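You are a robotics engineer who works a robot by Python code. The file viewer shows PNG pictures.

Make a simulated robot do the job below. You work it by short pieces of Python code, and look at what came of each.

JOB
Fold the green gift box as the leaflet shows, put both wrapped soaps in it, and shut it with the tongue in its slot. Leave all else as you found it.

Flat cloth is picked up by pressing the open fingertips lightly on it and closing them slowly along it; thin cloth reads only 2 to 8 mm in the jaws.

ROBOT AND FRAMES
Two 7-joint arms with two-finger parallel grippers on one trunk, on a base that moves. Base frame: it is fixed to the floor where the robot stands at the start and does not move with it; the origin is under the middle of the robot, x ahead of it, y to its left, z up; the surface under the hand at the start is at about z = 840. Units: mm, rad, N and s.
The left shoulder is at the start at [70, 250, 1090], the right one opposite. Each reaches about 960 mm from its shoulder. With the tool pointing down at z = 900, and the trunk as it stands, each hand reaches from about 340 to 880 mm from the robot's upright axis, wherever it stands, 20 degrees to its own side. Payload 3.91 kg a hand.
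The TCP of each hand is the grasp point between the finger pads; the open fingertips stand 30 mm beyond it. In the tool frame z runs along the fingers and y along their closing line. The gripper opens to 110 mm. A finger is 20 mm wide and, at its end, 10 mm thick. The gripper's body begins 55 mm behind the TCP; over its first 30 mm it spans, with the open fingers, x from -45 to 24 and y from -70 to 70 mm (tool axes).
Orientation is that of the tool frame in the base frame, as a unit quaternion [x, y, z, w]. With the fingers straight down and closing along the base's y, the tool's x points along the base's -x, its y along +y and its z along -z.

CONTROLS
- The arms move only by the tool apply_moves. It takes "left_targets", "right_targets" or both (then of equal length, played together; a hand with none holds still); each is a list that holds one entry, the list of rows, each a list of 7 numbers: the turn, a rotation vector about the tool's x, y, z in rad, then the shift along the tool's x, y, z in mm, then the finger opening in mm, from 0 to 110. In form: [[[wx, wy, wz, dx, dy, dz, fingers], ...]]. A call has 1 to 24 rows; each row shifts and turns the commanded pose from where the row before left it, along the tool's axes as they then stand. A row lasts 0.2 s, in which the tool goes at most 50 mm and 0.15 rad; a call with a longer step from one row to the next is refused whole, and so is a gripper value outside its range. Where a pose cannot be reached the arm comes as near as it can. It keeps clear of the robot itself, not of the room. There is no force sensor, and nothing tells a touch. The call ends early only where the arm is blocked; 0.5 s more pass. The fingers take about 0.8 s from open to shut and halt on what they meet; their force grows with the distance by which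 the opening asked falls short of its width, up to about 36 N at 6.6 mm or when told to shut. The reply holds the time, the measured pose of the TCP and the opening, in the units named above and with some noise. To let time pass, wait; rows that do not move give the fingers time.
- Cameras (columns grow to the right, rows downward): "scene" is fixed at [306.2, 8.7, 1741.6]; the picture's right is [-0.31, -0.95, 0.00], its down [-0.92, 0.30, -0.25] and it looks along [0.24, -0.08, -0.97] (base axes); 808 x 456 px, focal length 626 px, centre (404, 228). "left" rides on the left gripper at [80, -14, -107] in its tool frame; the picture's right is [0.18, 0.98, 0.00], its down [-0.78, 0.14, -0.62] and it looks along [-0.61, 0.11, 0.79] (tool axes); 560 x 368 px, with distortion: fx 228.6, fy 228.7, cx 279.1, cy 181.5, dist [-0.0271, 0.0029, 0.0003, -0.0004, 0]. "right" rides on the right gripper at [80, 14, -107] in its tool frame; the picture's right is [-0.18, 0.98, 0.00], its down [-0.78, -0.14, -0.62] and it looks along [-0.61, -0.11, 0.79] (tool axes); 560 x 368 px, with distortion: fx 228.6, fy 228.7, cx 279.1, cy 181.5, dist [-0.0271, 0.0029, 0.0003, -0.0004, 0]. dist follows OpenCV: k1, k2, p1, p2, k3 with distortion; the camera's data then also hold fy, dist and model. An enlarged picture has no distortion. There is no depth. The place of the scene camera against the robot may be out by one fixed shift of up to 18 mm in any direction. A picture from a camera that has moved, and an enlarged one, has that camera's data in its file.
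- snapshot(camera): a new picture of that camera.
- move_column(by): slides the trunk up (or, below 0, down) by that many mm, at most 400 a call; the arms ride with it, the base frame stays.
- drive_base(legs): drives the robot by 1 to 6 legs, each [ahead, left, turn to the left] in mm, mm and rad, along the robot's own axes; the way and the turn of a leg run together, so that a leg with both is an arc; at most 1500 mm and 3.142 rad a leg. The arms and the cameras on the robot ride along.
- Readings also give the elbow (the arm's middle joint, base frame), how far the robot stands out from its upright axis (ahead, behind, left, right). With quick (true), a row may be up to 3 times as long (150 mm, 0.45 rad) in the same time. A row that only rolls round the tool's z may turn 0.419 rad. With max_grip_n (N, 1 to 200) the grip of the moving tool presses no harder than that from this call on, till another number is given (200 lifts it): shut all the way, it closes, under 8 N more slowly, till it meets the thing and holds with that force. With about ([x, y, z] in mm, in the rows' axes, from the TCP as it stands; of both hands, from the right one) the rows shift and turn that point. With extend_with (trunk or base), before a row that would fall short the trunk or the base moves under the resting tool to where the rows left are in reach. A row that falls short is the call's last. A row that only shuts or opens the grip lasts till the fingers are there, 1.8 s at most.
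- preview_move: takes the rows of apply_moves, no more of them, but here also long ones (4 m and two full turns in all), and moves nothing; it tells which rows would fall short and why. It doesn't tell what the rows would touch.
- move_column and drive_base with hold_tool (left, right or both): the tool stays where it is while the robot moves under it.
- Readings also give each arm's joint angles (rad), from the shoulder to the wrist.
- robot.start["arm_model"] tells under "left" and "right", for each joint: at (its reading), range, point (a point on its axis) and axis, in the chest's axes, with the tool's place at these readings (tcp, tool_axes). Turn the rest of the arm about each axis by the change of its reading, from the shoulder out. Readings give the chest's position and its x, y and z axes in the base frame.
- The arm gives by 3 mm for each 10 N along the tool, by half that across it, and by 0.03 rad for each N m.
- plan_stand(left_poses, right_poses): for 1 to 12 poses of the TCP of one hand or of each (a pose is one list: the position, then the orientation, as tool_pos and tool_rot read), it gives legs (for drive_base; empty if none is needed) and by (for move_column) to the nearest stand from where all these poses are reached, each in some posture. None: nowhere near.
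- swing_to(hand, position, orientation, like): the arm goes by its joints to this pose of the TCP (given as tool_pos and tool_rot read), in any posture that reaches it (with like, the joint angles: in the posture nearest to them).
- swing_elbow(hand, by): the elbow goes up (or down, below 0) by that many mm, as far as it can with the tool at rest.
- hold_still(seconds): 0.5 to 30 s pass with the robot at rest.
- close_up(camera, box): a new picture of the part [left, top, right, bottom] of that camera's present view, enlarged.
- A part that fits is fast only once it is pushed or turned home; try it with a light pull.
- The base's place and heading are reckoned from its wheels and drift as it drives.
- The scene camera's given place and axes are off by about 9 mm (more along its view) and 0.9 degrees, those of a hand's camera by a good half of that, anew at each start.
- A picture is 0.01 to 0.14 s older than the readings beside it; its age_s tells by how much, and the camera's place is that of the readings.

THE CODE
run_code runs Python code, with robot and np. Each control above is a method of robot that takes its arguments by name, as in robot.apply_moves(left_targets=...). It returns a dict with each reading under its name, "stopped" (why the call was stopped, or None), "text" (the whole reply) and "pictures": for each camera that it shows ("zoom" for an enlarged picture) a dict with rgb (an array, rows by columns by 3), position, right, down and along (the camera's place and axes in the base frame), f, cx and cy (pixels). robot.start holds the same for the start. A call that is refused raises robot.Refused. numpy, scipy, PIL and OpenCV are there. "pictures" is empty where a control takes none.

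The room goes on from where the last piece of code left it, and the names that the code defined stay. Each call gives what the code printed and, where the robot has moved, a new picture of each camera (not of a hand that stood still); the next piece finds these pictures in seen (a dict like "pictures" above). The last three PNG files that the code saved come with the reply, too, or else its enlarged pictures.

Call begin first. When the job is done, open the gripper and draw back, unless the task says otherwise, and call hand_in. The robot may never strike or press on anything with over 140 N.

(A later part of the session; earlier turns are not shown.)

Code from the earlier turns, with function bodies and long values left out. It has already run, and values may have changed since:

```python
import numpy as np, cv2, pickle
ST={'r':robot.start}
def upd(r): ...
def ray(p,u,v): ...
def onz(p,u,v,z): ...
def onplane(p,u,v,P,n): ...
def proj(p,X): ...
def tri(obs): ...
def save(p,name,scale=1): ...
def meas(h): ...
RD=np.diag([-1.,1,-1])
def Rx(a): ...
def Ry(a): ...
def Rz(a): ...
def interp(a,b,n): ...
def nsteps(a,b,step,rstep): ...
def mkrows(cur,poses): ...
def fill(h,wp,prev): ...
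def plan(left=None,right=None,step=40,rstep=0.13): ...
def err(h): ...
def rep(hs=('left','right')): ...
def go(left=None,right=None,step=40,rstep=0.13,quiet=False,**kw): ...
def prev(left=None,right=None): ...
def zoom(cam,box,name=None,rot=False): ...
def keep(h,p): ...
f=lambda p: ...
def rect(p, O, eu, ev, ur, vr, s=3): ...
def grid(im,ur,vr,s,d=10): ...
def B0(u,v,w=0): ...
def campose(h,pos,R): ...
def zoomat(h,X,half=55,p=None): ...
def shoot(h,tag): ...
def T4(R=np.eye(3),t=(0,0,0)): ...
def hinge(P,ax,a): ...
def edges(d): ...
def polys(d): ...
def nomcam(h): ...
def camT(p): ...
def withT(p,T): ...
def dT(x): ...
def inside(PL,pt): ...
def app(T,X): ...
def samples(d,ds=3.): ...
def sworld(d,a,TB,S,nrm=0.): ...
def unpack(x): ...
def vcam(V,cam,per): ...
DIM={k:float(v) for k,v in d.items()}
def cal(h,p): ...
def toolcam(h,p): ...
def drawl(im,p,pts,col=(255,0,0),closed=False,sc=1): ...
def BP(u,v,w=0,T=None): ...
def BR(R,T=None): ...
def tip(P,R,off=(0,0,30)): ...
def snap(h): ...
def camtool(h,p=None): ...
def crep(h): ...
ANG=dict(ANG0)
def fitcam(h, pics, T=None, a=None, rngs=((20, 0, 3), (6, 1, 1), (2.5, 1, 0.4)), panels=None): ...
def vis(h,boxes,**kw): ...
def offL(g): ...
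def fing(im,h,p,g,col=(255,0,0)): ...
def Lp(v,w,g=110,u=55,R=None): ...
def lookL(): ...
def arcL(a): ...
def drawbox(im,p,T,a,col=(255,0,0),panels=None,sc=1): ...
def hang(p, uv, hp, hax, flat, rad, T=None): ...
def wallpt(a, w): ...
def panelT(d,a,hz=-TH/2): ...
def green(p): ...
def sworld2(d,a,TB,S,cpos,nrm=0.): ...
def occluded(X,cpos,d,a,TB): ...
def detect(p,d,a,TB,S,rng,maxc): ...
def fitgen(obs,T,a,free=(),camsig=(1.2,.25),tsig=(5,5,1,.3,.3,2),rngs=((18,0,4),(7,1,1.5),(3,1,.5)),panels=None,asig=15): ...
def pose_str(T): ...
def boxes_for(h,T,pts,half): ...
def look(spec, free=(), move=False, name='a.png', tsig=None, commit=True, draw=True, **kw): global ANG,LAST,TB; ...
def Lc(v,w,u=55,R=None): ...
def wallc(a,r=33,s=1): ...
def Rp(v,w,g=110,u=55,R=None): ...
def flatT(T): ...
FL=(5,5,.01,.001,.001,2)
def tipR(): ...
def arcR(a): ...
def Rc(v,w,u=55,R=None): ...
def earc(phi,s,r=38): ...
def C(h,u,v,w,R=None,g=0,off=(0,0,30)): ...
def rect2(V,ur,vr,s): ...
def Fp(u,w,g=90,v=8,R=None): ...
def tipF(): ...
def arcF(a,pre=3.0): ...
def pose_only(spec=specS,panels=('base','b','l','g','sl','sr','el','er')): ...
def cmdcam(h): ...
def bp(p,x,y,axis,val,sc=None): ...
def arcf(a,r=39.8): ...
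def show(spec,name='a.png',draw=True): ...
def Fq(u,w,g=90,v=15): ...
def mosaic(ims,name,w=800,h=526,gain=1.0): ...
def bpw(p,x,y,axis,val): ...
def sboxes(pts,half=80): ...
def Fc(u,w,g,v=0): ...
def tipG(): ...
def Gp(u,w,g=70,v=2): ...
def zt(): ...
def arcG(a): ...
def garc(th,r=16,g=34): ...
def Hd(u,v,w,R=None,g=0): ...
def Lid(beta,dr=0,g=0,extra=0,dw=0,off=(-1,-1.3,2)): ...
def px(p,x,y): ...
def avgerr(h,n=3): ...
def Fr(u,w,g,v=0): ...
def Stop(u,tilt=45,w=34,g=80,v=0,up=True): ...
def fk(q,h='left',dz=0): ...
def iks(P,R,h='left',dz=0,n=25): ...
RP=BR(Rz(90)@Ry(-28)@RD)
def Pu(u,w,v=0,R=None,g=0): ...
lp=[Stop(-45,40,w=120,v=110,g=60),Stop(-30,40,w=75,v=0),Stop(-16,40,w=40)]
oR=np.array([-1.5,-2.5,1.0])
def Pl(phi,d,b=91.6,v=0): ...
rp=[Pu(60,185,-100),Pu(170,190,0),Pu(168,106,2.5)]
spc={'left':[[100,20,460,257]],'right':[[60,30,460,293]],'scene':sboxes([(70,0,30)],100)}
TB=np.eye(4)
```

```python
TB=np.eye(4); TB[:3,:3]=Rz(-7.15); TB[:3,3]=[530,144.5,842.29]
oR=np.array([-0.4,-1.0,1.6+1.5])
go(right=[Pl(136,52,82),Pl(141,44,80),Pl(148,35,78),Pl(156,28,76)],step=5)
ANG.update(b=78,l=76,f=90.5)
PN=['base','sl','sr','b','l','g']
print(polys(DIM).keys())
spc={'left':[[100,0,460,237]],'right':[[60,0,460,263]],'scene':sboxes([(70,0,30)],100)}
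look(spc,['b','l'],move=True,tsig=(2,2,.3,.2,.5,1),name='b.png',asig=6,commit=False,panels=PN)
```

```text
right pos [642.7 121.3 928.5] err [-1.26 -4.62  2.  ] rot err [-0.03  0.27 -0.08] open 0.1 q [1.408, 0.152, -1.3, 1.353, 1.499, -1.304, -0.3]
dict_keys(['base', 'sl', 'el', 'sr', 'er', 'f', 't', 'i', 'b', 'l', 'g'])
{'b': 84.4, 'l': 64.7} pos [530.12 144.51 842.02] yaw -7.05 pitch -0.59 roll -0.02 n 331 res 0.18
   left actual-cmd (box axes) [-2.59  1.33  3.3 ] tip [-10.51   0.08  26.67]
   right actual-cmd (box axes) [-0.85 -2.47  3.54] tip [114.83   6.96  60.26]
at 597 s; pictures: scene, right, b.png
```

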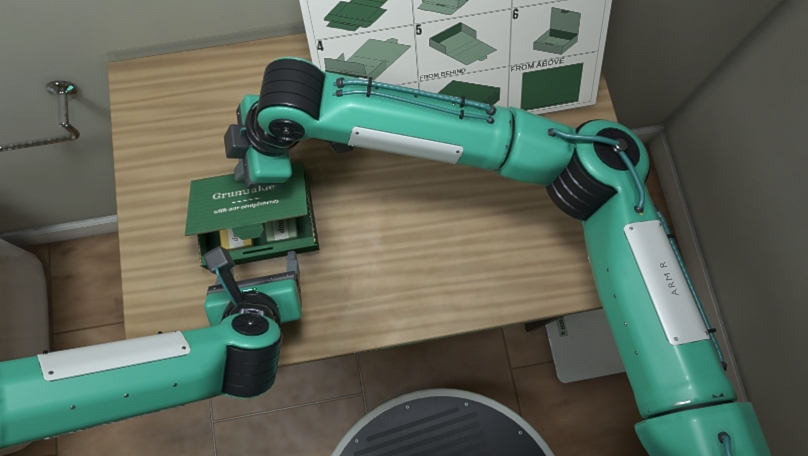

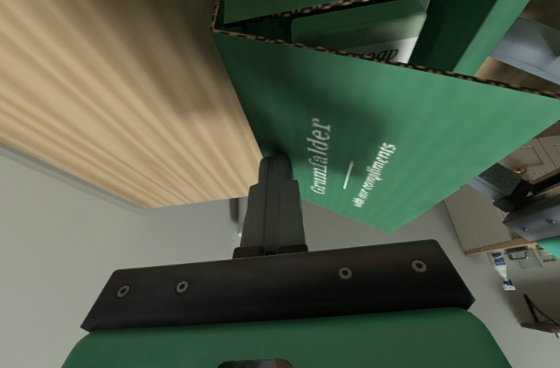

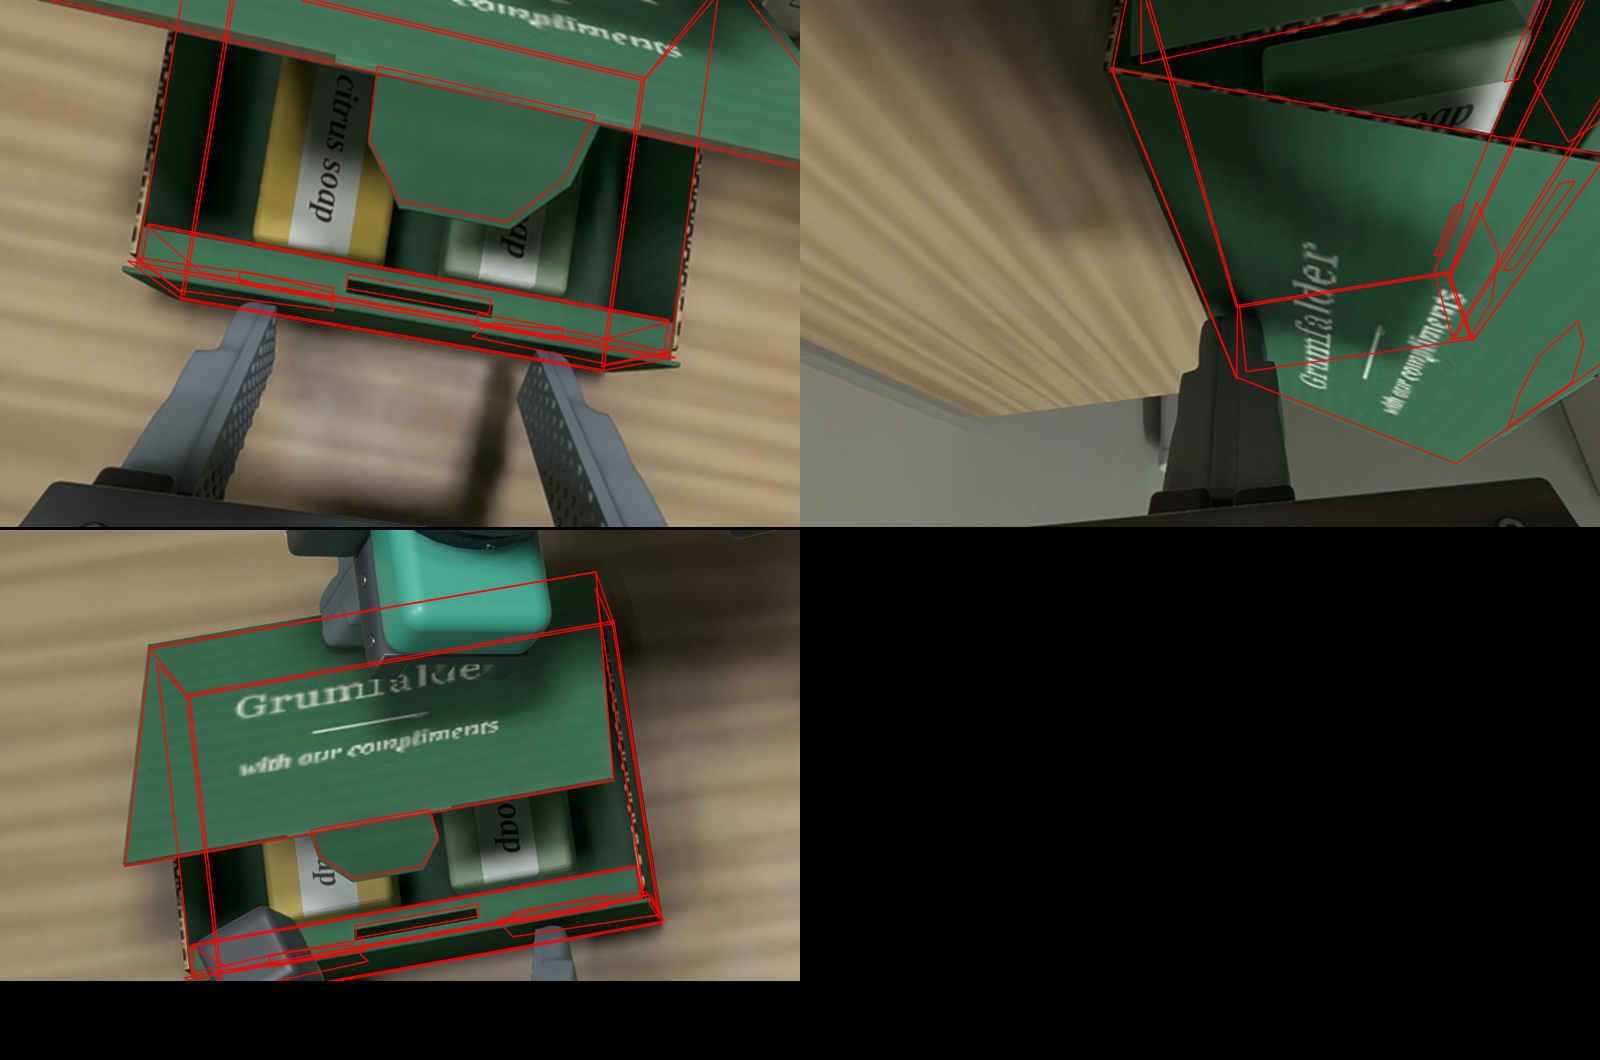

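```python
go(right=[Pu(120,60,0),Pu(130,75,0),Pu(140,100,0)],step=8)
ANG.update(b=82,l=38,f=89.5)
spc={'left':[[100,0,460,237]],'right':[[60,0,460,263]],'scene':sboxes([(70,0,30)],100)}
look(spc,['b','l'],move=True,tsig=(2,2,.3,.2,.5,1),name='b.png',asig=8,commit=False,panels=PN,rngs=((30,0,6),(15,0,3),(7,1,1.5),(3,1,.5)))
```

```text
right pos [667.5 119.2 974.2] err [-0.8  -2.66  0.73] rot err [-0.12  0.04 -0.14] open 0.1 q [1.471, 0.119, -1.253, 1.248, 1.543, -1.368, -0.36]
{'b': 82.8, 'l': 38.8} pos [529.1  144.54 842.08] yaw -6.87 pitch 0.02 roll 0.15 n 338 res 0.23
   left actual-cmd (box axes) [-2.1   1.64  2.76] tip [-9.24  0.5  26.  ]
   right actual-cmd (box axes) [ 0.2  -0.98  0.19] tip [141.12   7.52 105.14]
at 599 s; pictures: scene, right, b.png
```

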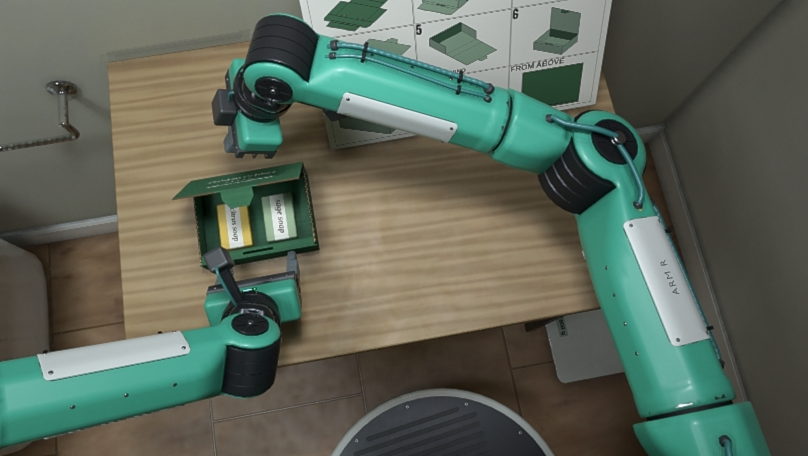

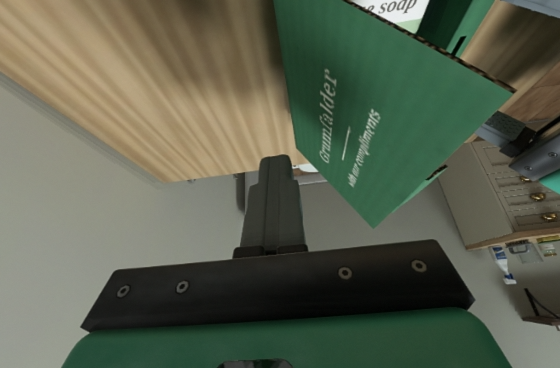

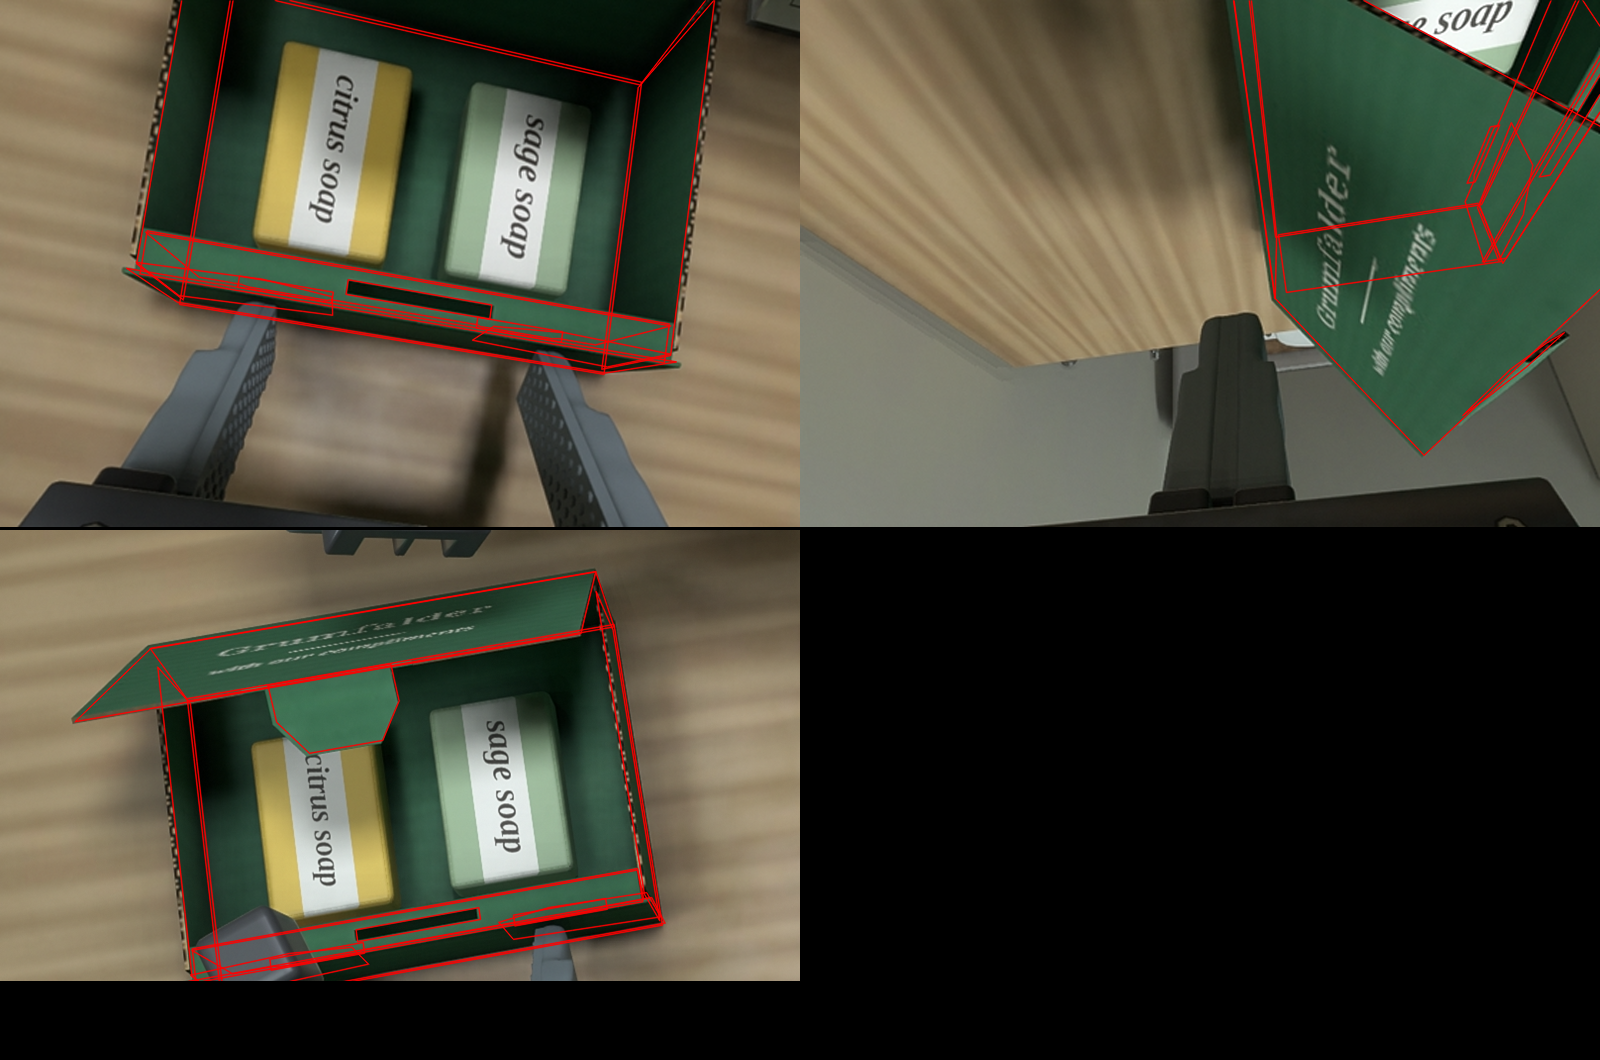

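```python
TB=np.eye(4); TB[:3,:3]=Rz(-6.9); TB[:3,3]=[529.4,144.5,842.29]
oR=np.array([-0.5,-1.5,3.0])
go(right=[Pl(116,62,84),Pl(124,62,84)]+[Pl(p,62,85) for p in (130,137,144,150,155,160)],step=10)
ANG.update(b=85,l=73,f=89.5,g=87.5)
spc={'left':[[100,0,460,237],[210,70,370,175]],'right':[[60,0,460,263]],'scene':sboxes([(60,0,30)],100)}
look(spc,['b','l','g'],move=True,tsig=(2,2,.3,.2,.5,1),name='b.png',asig=5,commit=False,panels=PN)
```

```text
right pos [602.2 128.5 937.2] err [-1.97 -3.17 -0.42] rot err [-0.12  0.04 -0.14] open 0.1 q [1.421, 0.176, -1.316, 1.487, 1.485, -1.302, -0.18]
{'b': 87.9, 'l': 72.0, 'g': 87.3} pos [531.6  144.45 841.99] yaw -6.86 pitch -0.44 roll 0.10 n 371 res 0.18
   left actual-cmd (box axes) [-2.36  1.52  2.92] tip [-11.77   0.23  26.34]
   right actual-cmd (box axes) [-0.96 -1.5   1.73] tip [72.88  8.58 70.22]
at 602 s; pictures: scene, right, b.png
```

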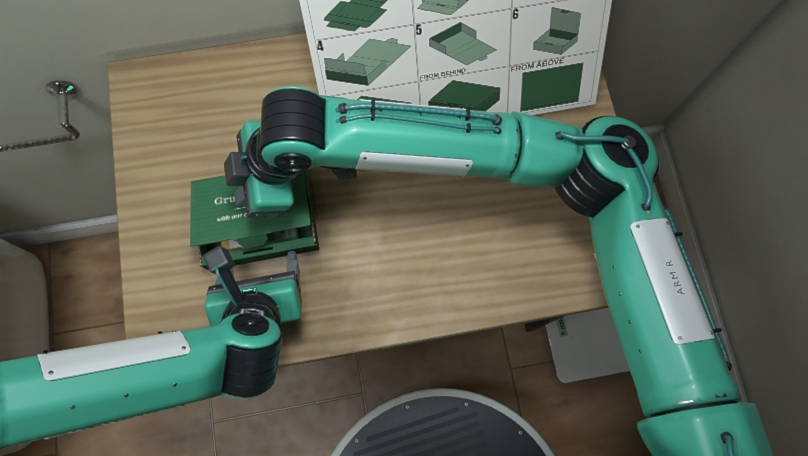

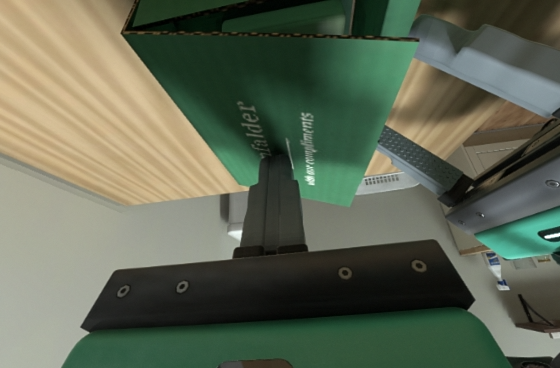

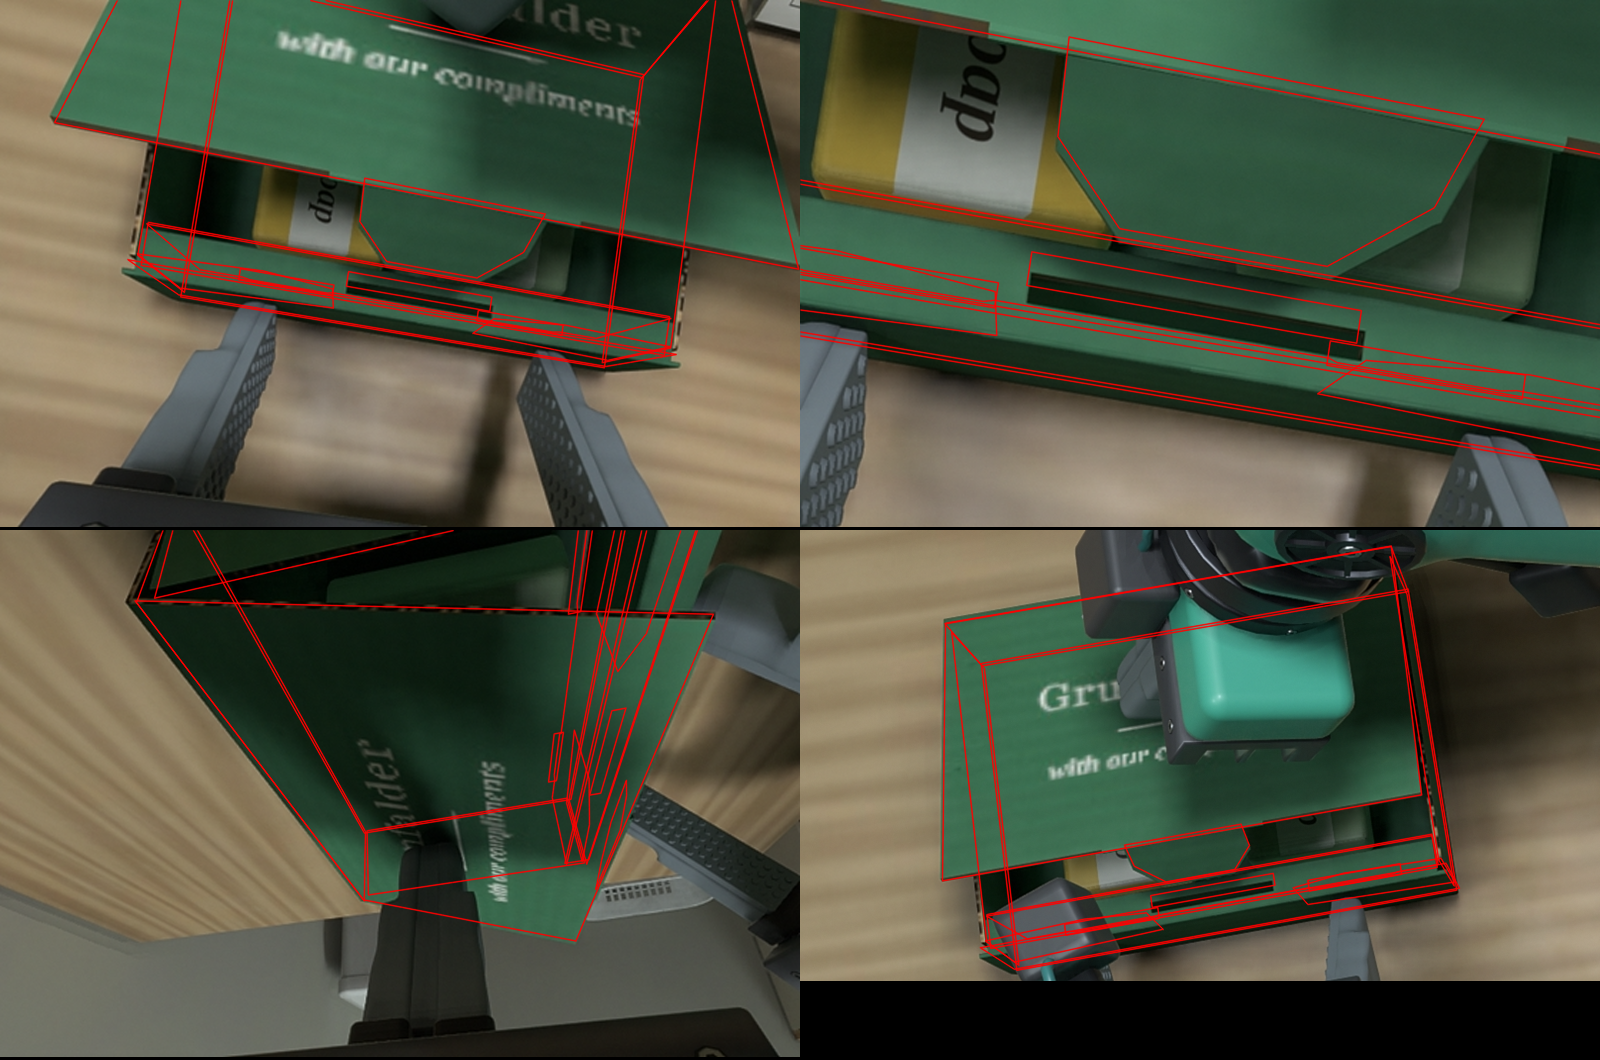

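```python
def slotview(name='a.png'):
    z1=zoom('left',[240,85,340,151]); z2=zoom('left',[100,0,460,237]); z3=zoom('right',[60,0,460,263]); z4=zoom('scene',[205,215,315,277])
    mosaic([z1['rgb'],z2['rgb'],z3['rgb'],z4['rgb']],name,gain=1.3); return z1
go(right=[Pl(162,62,85),Pl(164.5,62,85)],step=3)
z1=slotview()
```

```text
right pos [602.1 129.8 933.2] err [-0.48 -2.06  0.18] rot err [-0.14  0.02 -0.06] open 0.1 q [1.415, 0.175, -1.321, 1.491, 1.478, -1.297, -0.178]
at 603 s; pictures: scene, right, a.png
```

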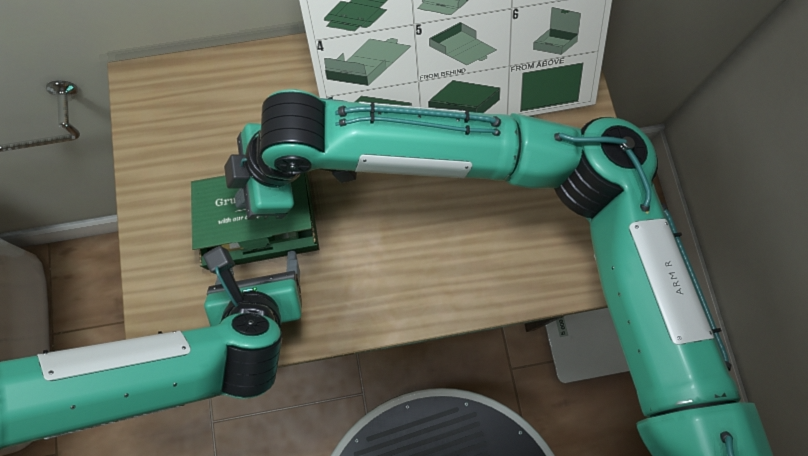

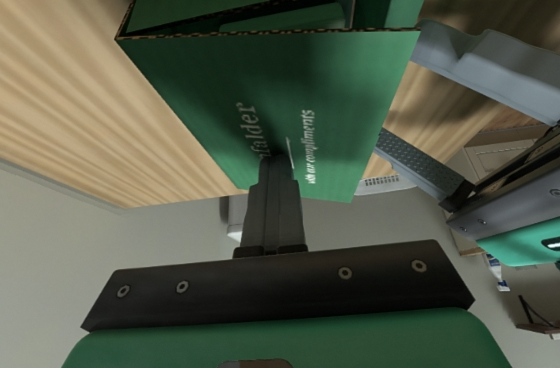

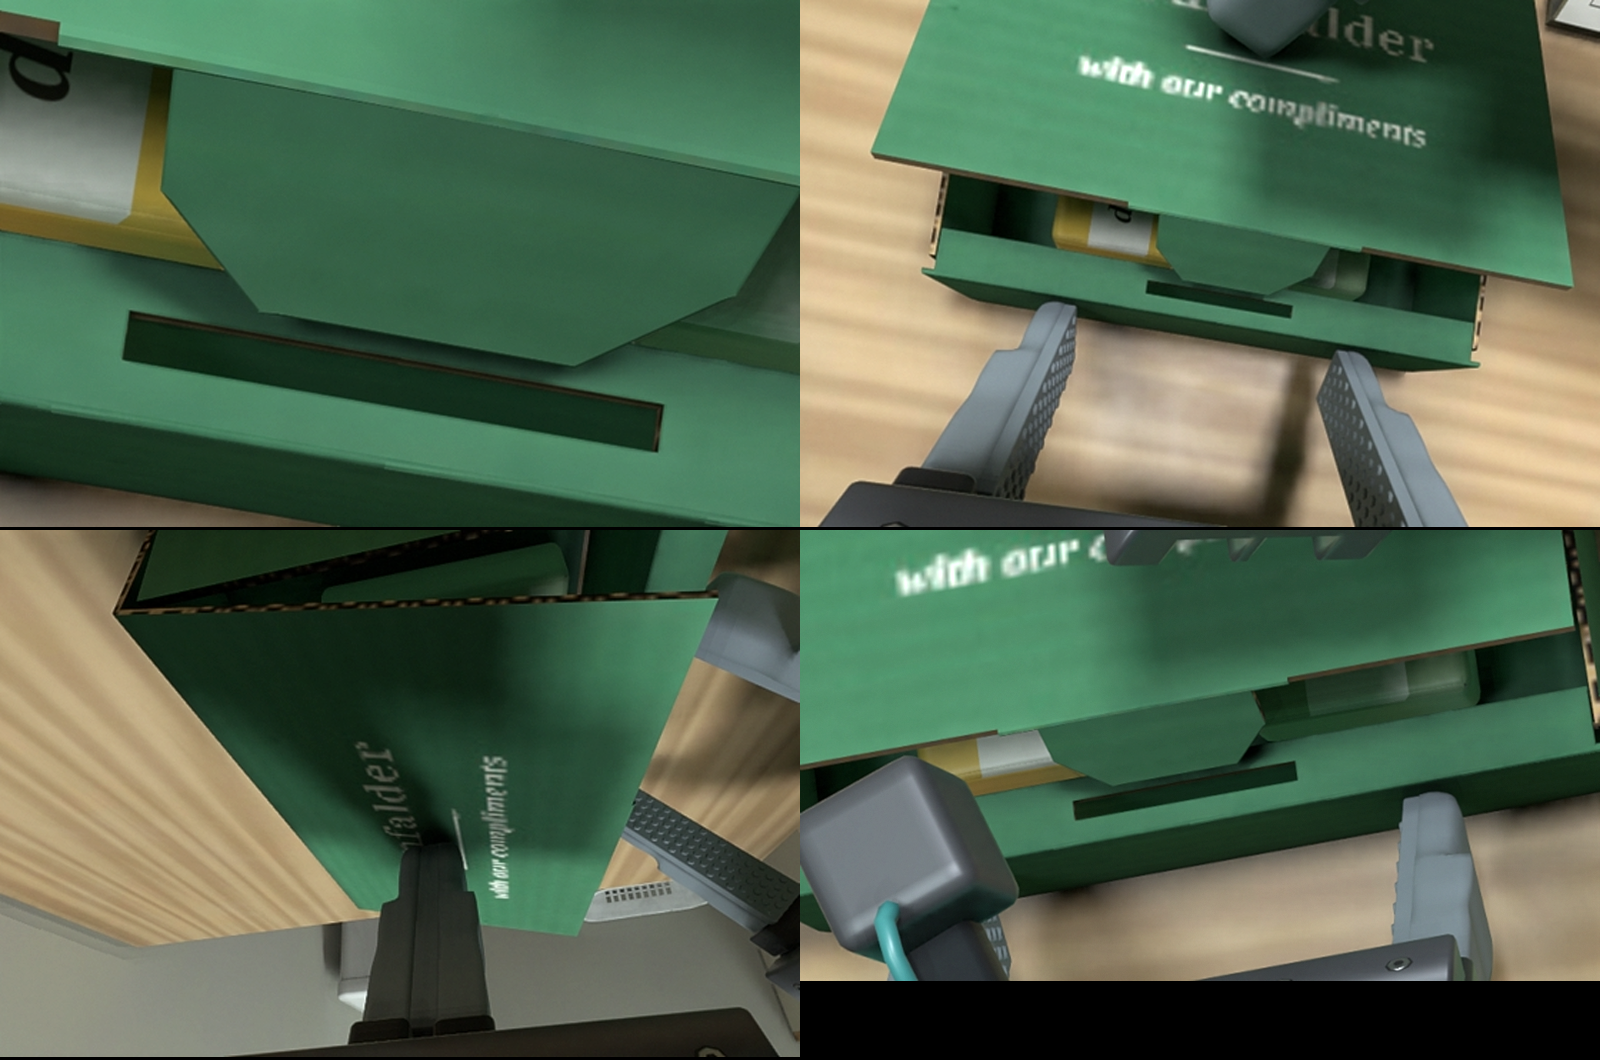

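```python
z1c=cal('left',z1)
def pair(p,a,b,width):
    # height at which two pixels lie `width` apart on a level plane
    ws=np.linspace(35,75,401); d=[np.linalg.norm(bp(p,*a,2,w)-bp(p,*b,2,w)) for w in ws]
    w=ws[np.argmin(abs(np.array(d)-width))]; return bp(p,*a,2,w),bp(p,*b,2,w)
print('slot front',pair(z1c,(122,359),(658,452),43.55)); print('slot rear',pair(z1c,(130,311),(663,404),43.55))
print('tip',pair(z1c,(259,311),(575,366),23.8))
for w in (43.3,46,49,52): print(w,bp(z1c,259,311,2,w),bp(z1c,575,366,2,w))
print([bp(z1c,*a,2,43.3) for a in [(122,359),(658,452),(130,311),(663,404)]])
print('cam',app(np.linalg.inv(TB),z1c['position']))
```

```text
slot front (array([ 3.88, 20.16, 41.6 ]), array([  3.89, -23.4 ,  41.6 ]))
slot rear (array([ 7.9 , 20.13, 41.  ]), array([  8.  , -23.43,  41.  ]))
tip (array([ 6.37, 10.52, 52.4 ]), array([  6.46, -13.28,  52.4 ]))
43.3 [ 9.03 10.19 43.3 ] [  9.13 -15.28  43.3 ]
46 [ 8.24 10.29 46.  ] [  8.34 -14.69  46.  ]
49 [ 7.36 10.4  49.  ] [  7.46 -14.03  49.  ]
52 [ 6.49 10.51 52.  ] [  6.58 -13.37  52.  ]
[array([ 3.45, 20.1 , 43.3 ]), array([  3.46, -22.94,  43.3 ]), array([ 7.26, 20.05, 43.3 ]), array([  7.35, -22.8 ,  43.3 ])]
cam [-31.84  15.39 183.1 ]
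at 603 s; pictures: none, as the robot has not moved
```

```python
go(right=[Pl(165.5,64,85),Pl(166.8,66,85)],step=2)
z1=slotview()
```

```text
right pos [594.9 129.1 932.4] err [-3.14 -3.31  0.87] rot err [-0.12  0.04 -0.14] open 0.1 q [1.412, 0.18, -1.321, 1.51, 1.473, -1.295, -0.164]
at 604 s; pictures: scene, right, a.png
```

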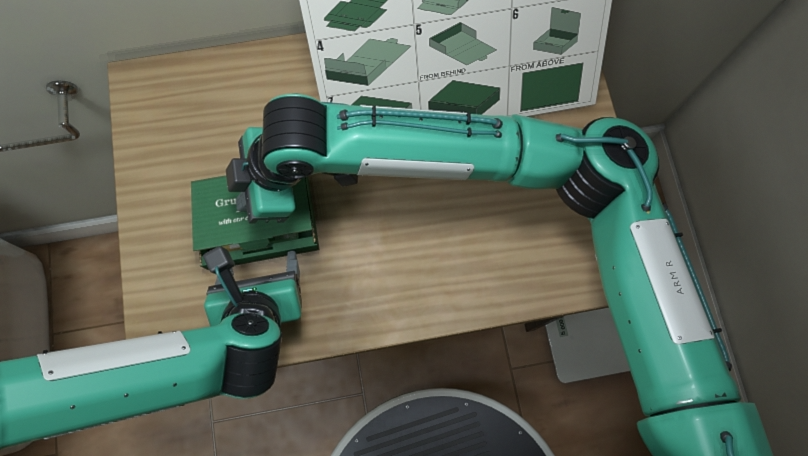

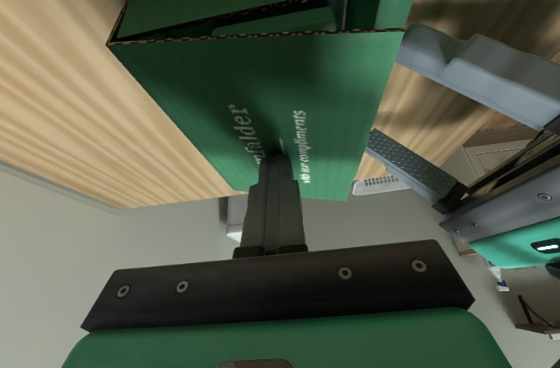

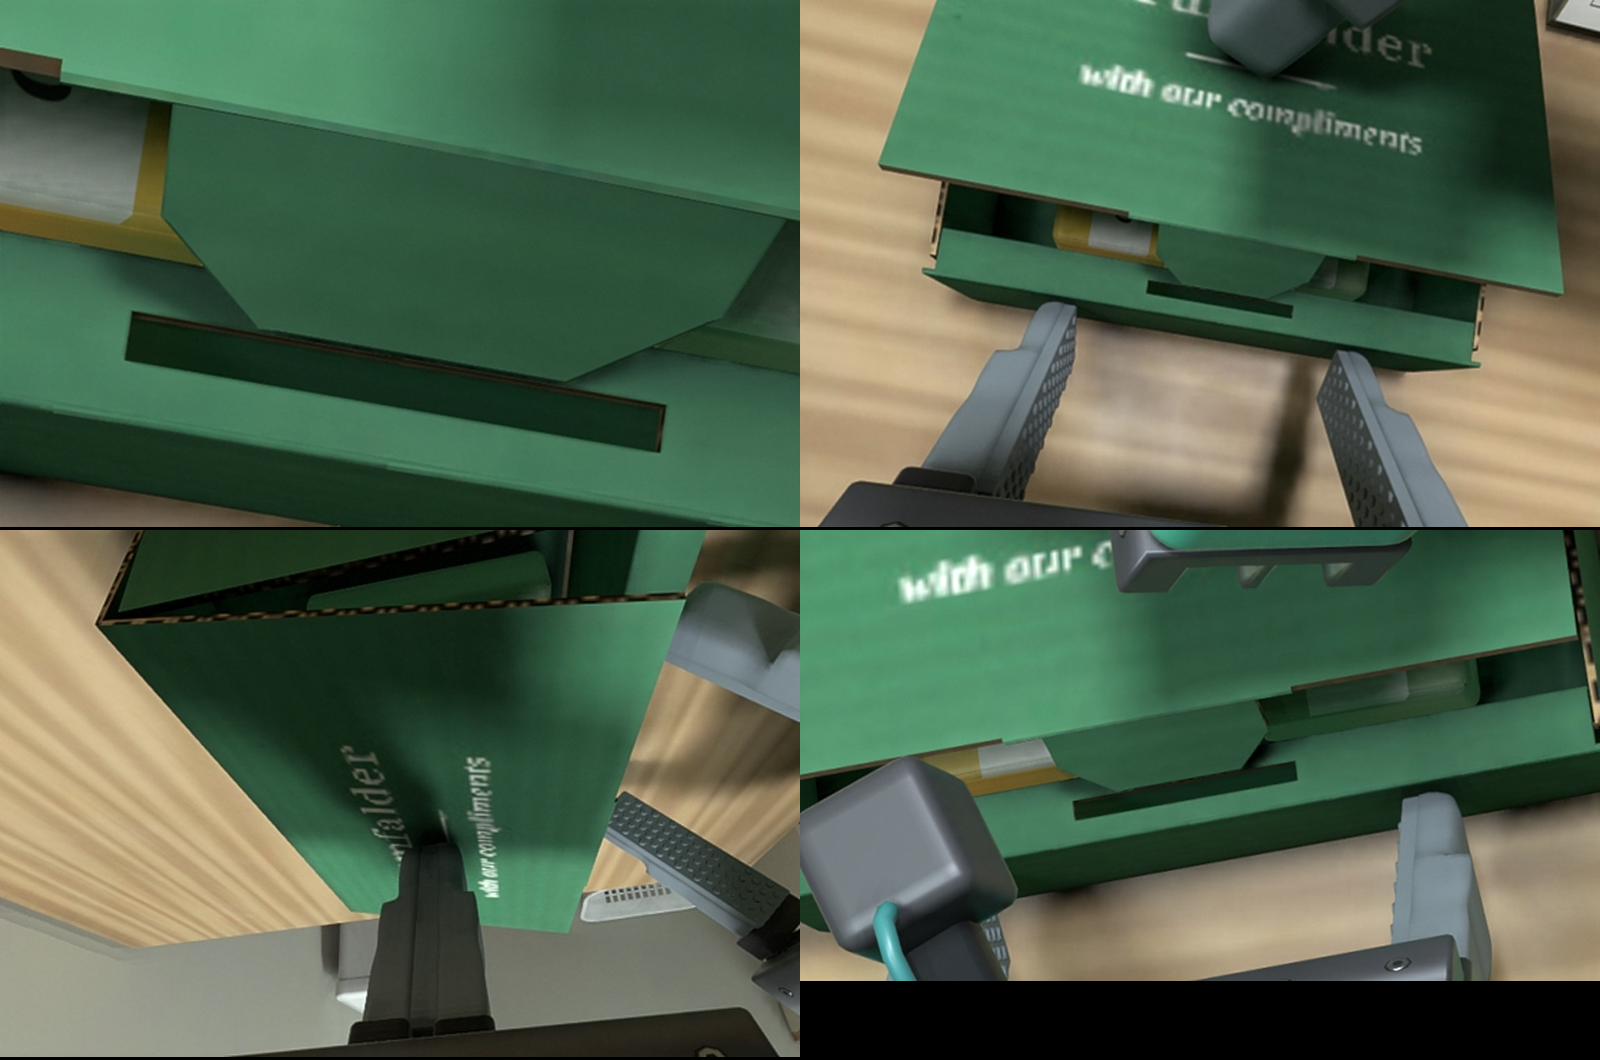

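```python
z1c=withT(z1,camT(z1c))
print('tip',pair(z1c,(259,329),(566,381),23.8))
go(right=[Pl(168,66.5,85),Pl(169,67,85)],step=2)
z1=slotview()
```

```text
tip (array([ 6.19, 10.17, 48.4 ]), array([  6.37, -13.63,  48.4 ]))
right pos [594.7 129.7 929.8] err [-1.79 -2.9   0.54] rot err [-0.12  0.04 -0.14] open 0.1 q [1.408, 0.182, -1.325, 1.515, 1.468, -1.293, -0.159]
at 604 s; pictures: scene, a.png
```

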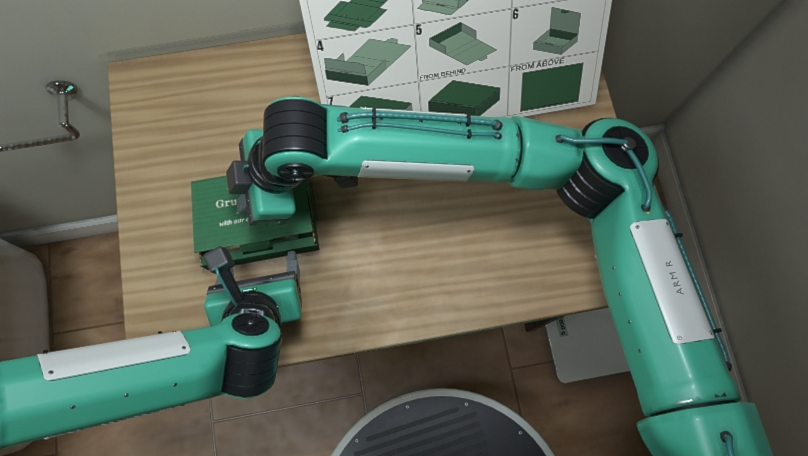

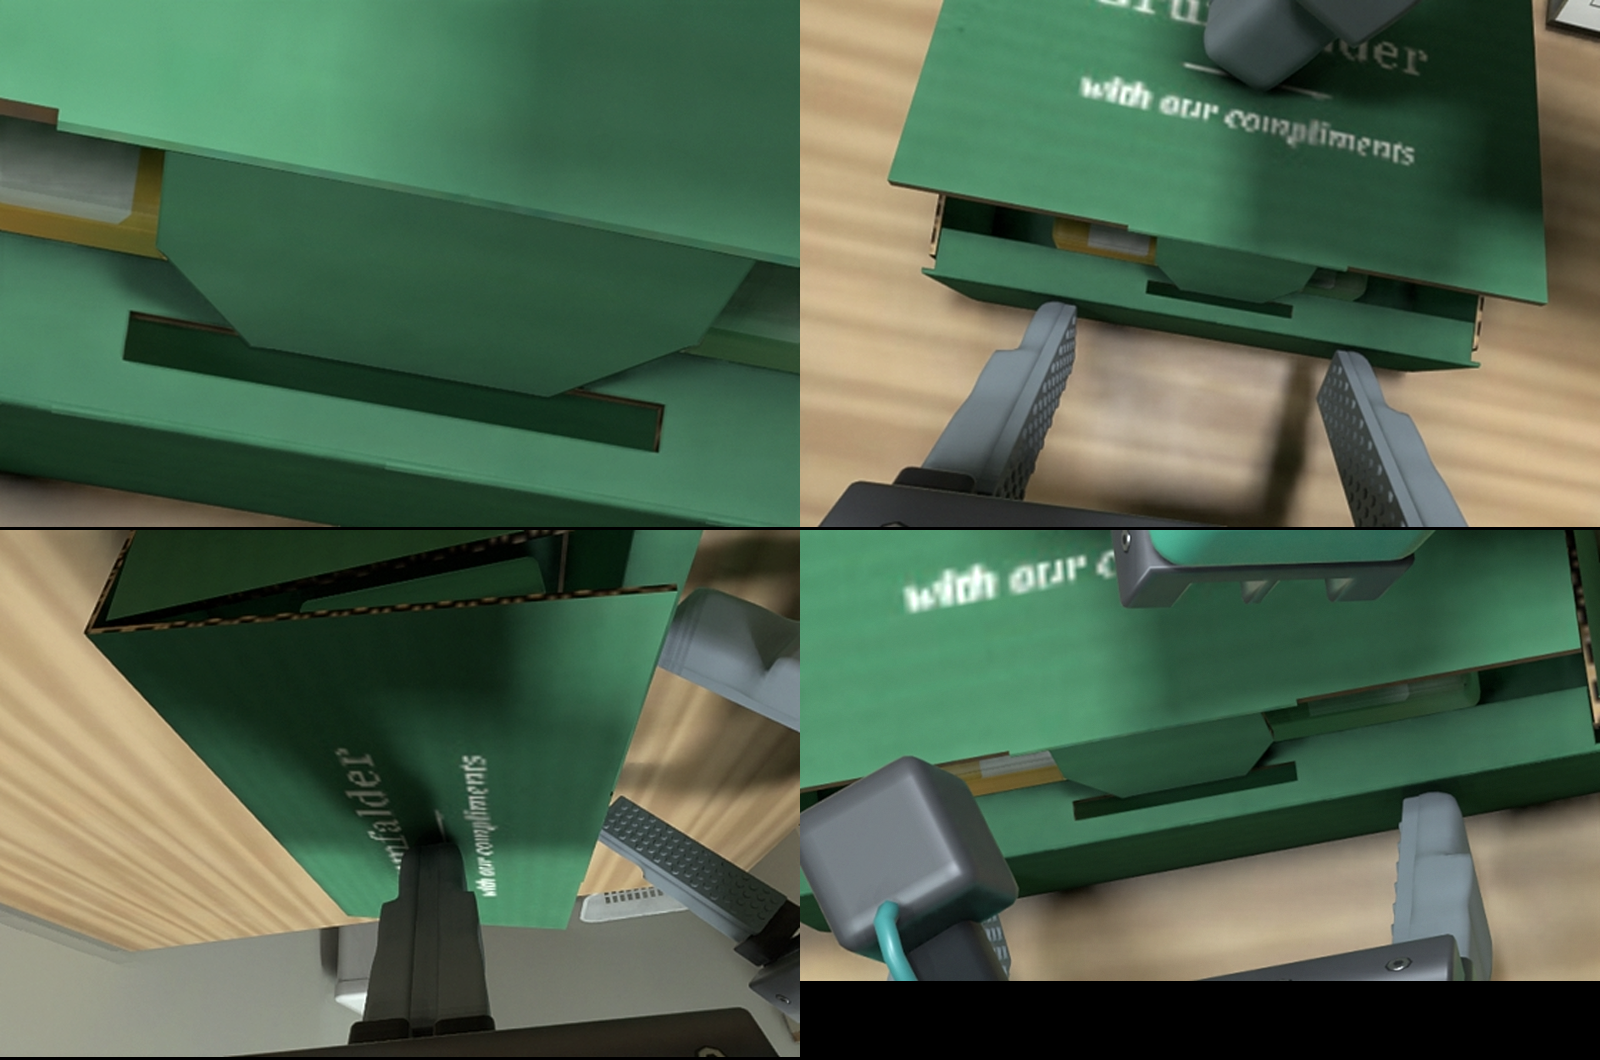

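```python
z1c=withT(z1,camT(z1c))
print('tip',pair(z1c,(249,346),(548,396),23.8))
go(right=[Pl(170,68.5,85),Pl(171,70,85)],step=2)
z1=slotview()
```

```text
tip (array([ 5.85, 10.59, 44.5 ]), array([  6.05, -13.21,  44.5 ]))
right pos [591.6 130.7 928.9] err [-1.49 -2.31  1.47] rot err [-0.04  0.08  0.04] open 0.1 q [1.407, 0.183, -1.325, 1.524, 1.464, -1.292, -0.152]
at 605 s; pictures: scene, a.png
```

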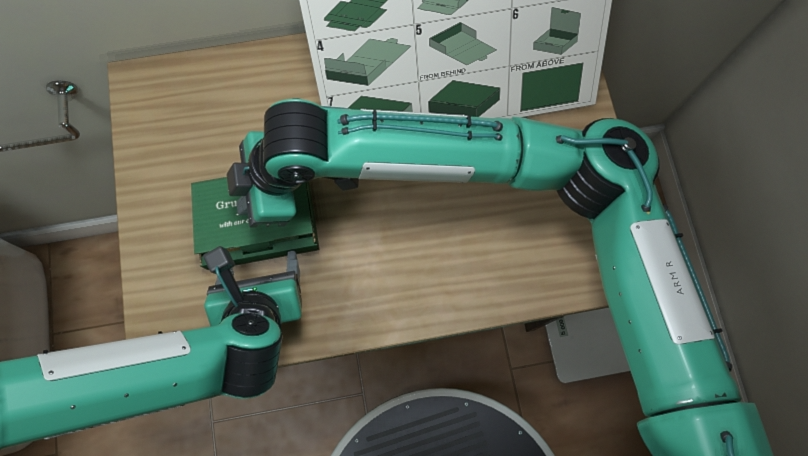

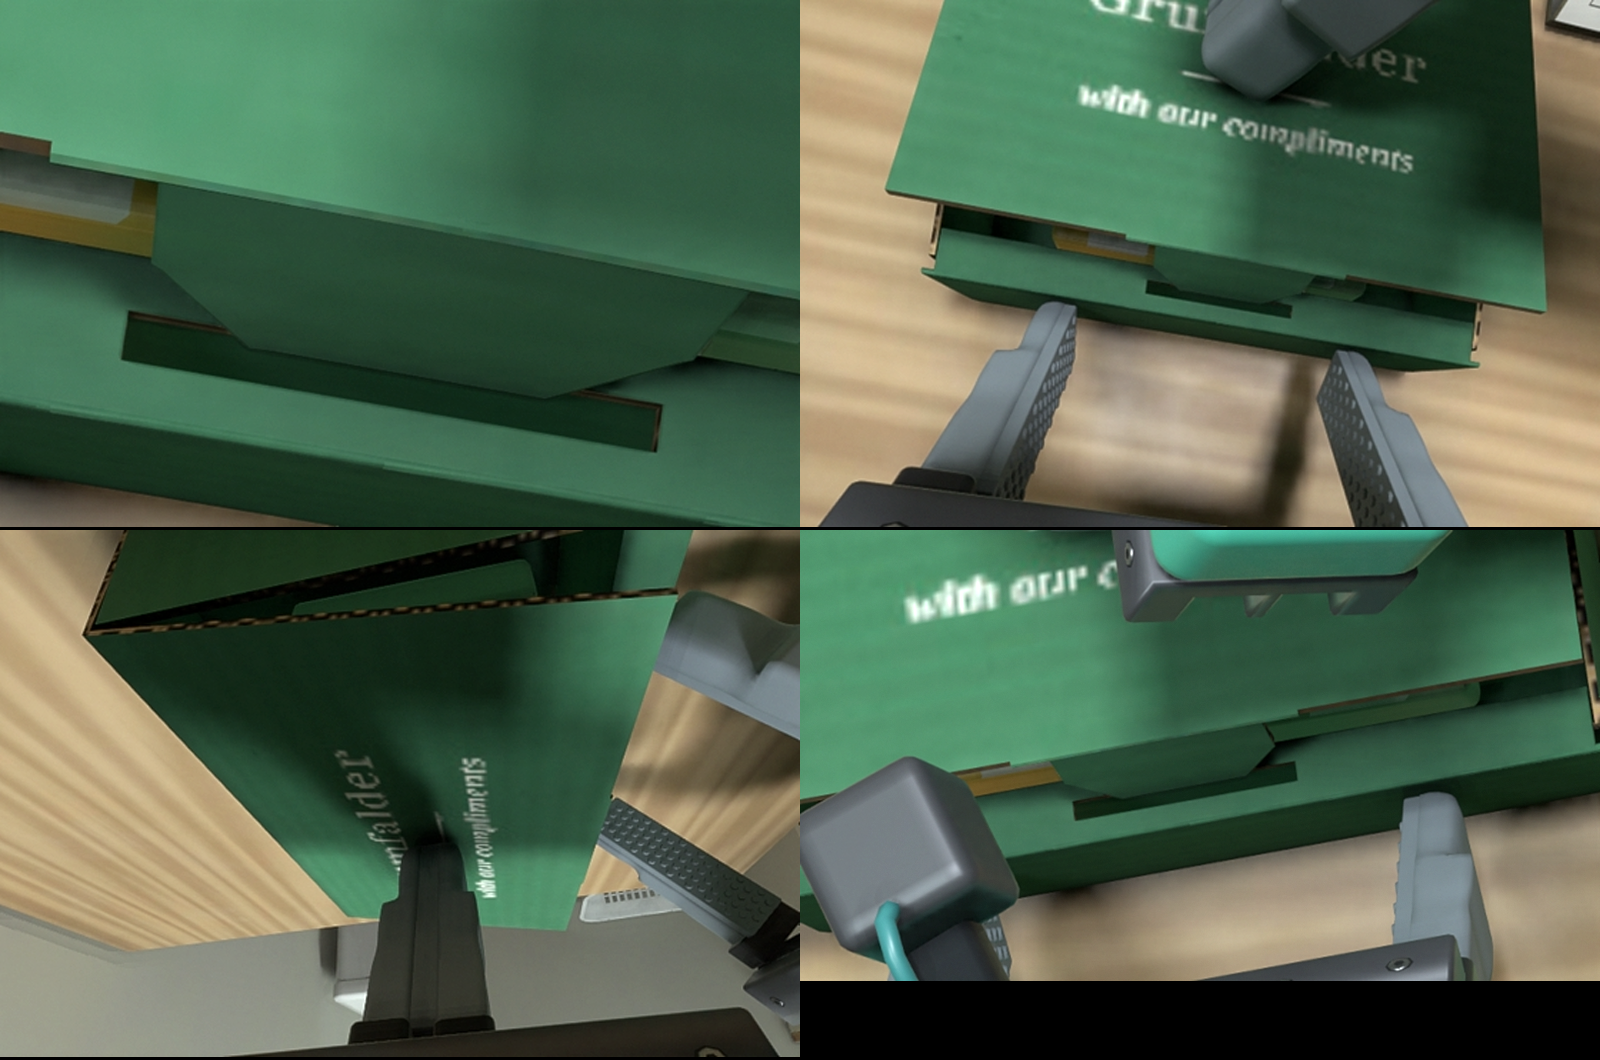

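```python
go(right=[Pl(169.5,70,85),Pl(168,70,85)],step=2)
z1=slotview()
```

```text
right pos [593.8 129.2 931.7] err [-0.03 -3.72  0.68] rot err [-0.12  0.16  0.06] open 0.1 q [1.41, 0.182, -1.321, 1.522, 1.468, -1.297, -0.154]
at 606 s; pictures: scene, a.png
```

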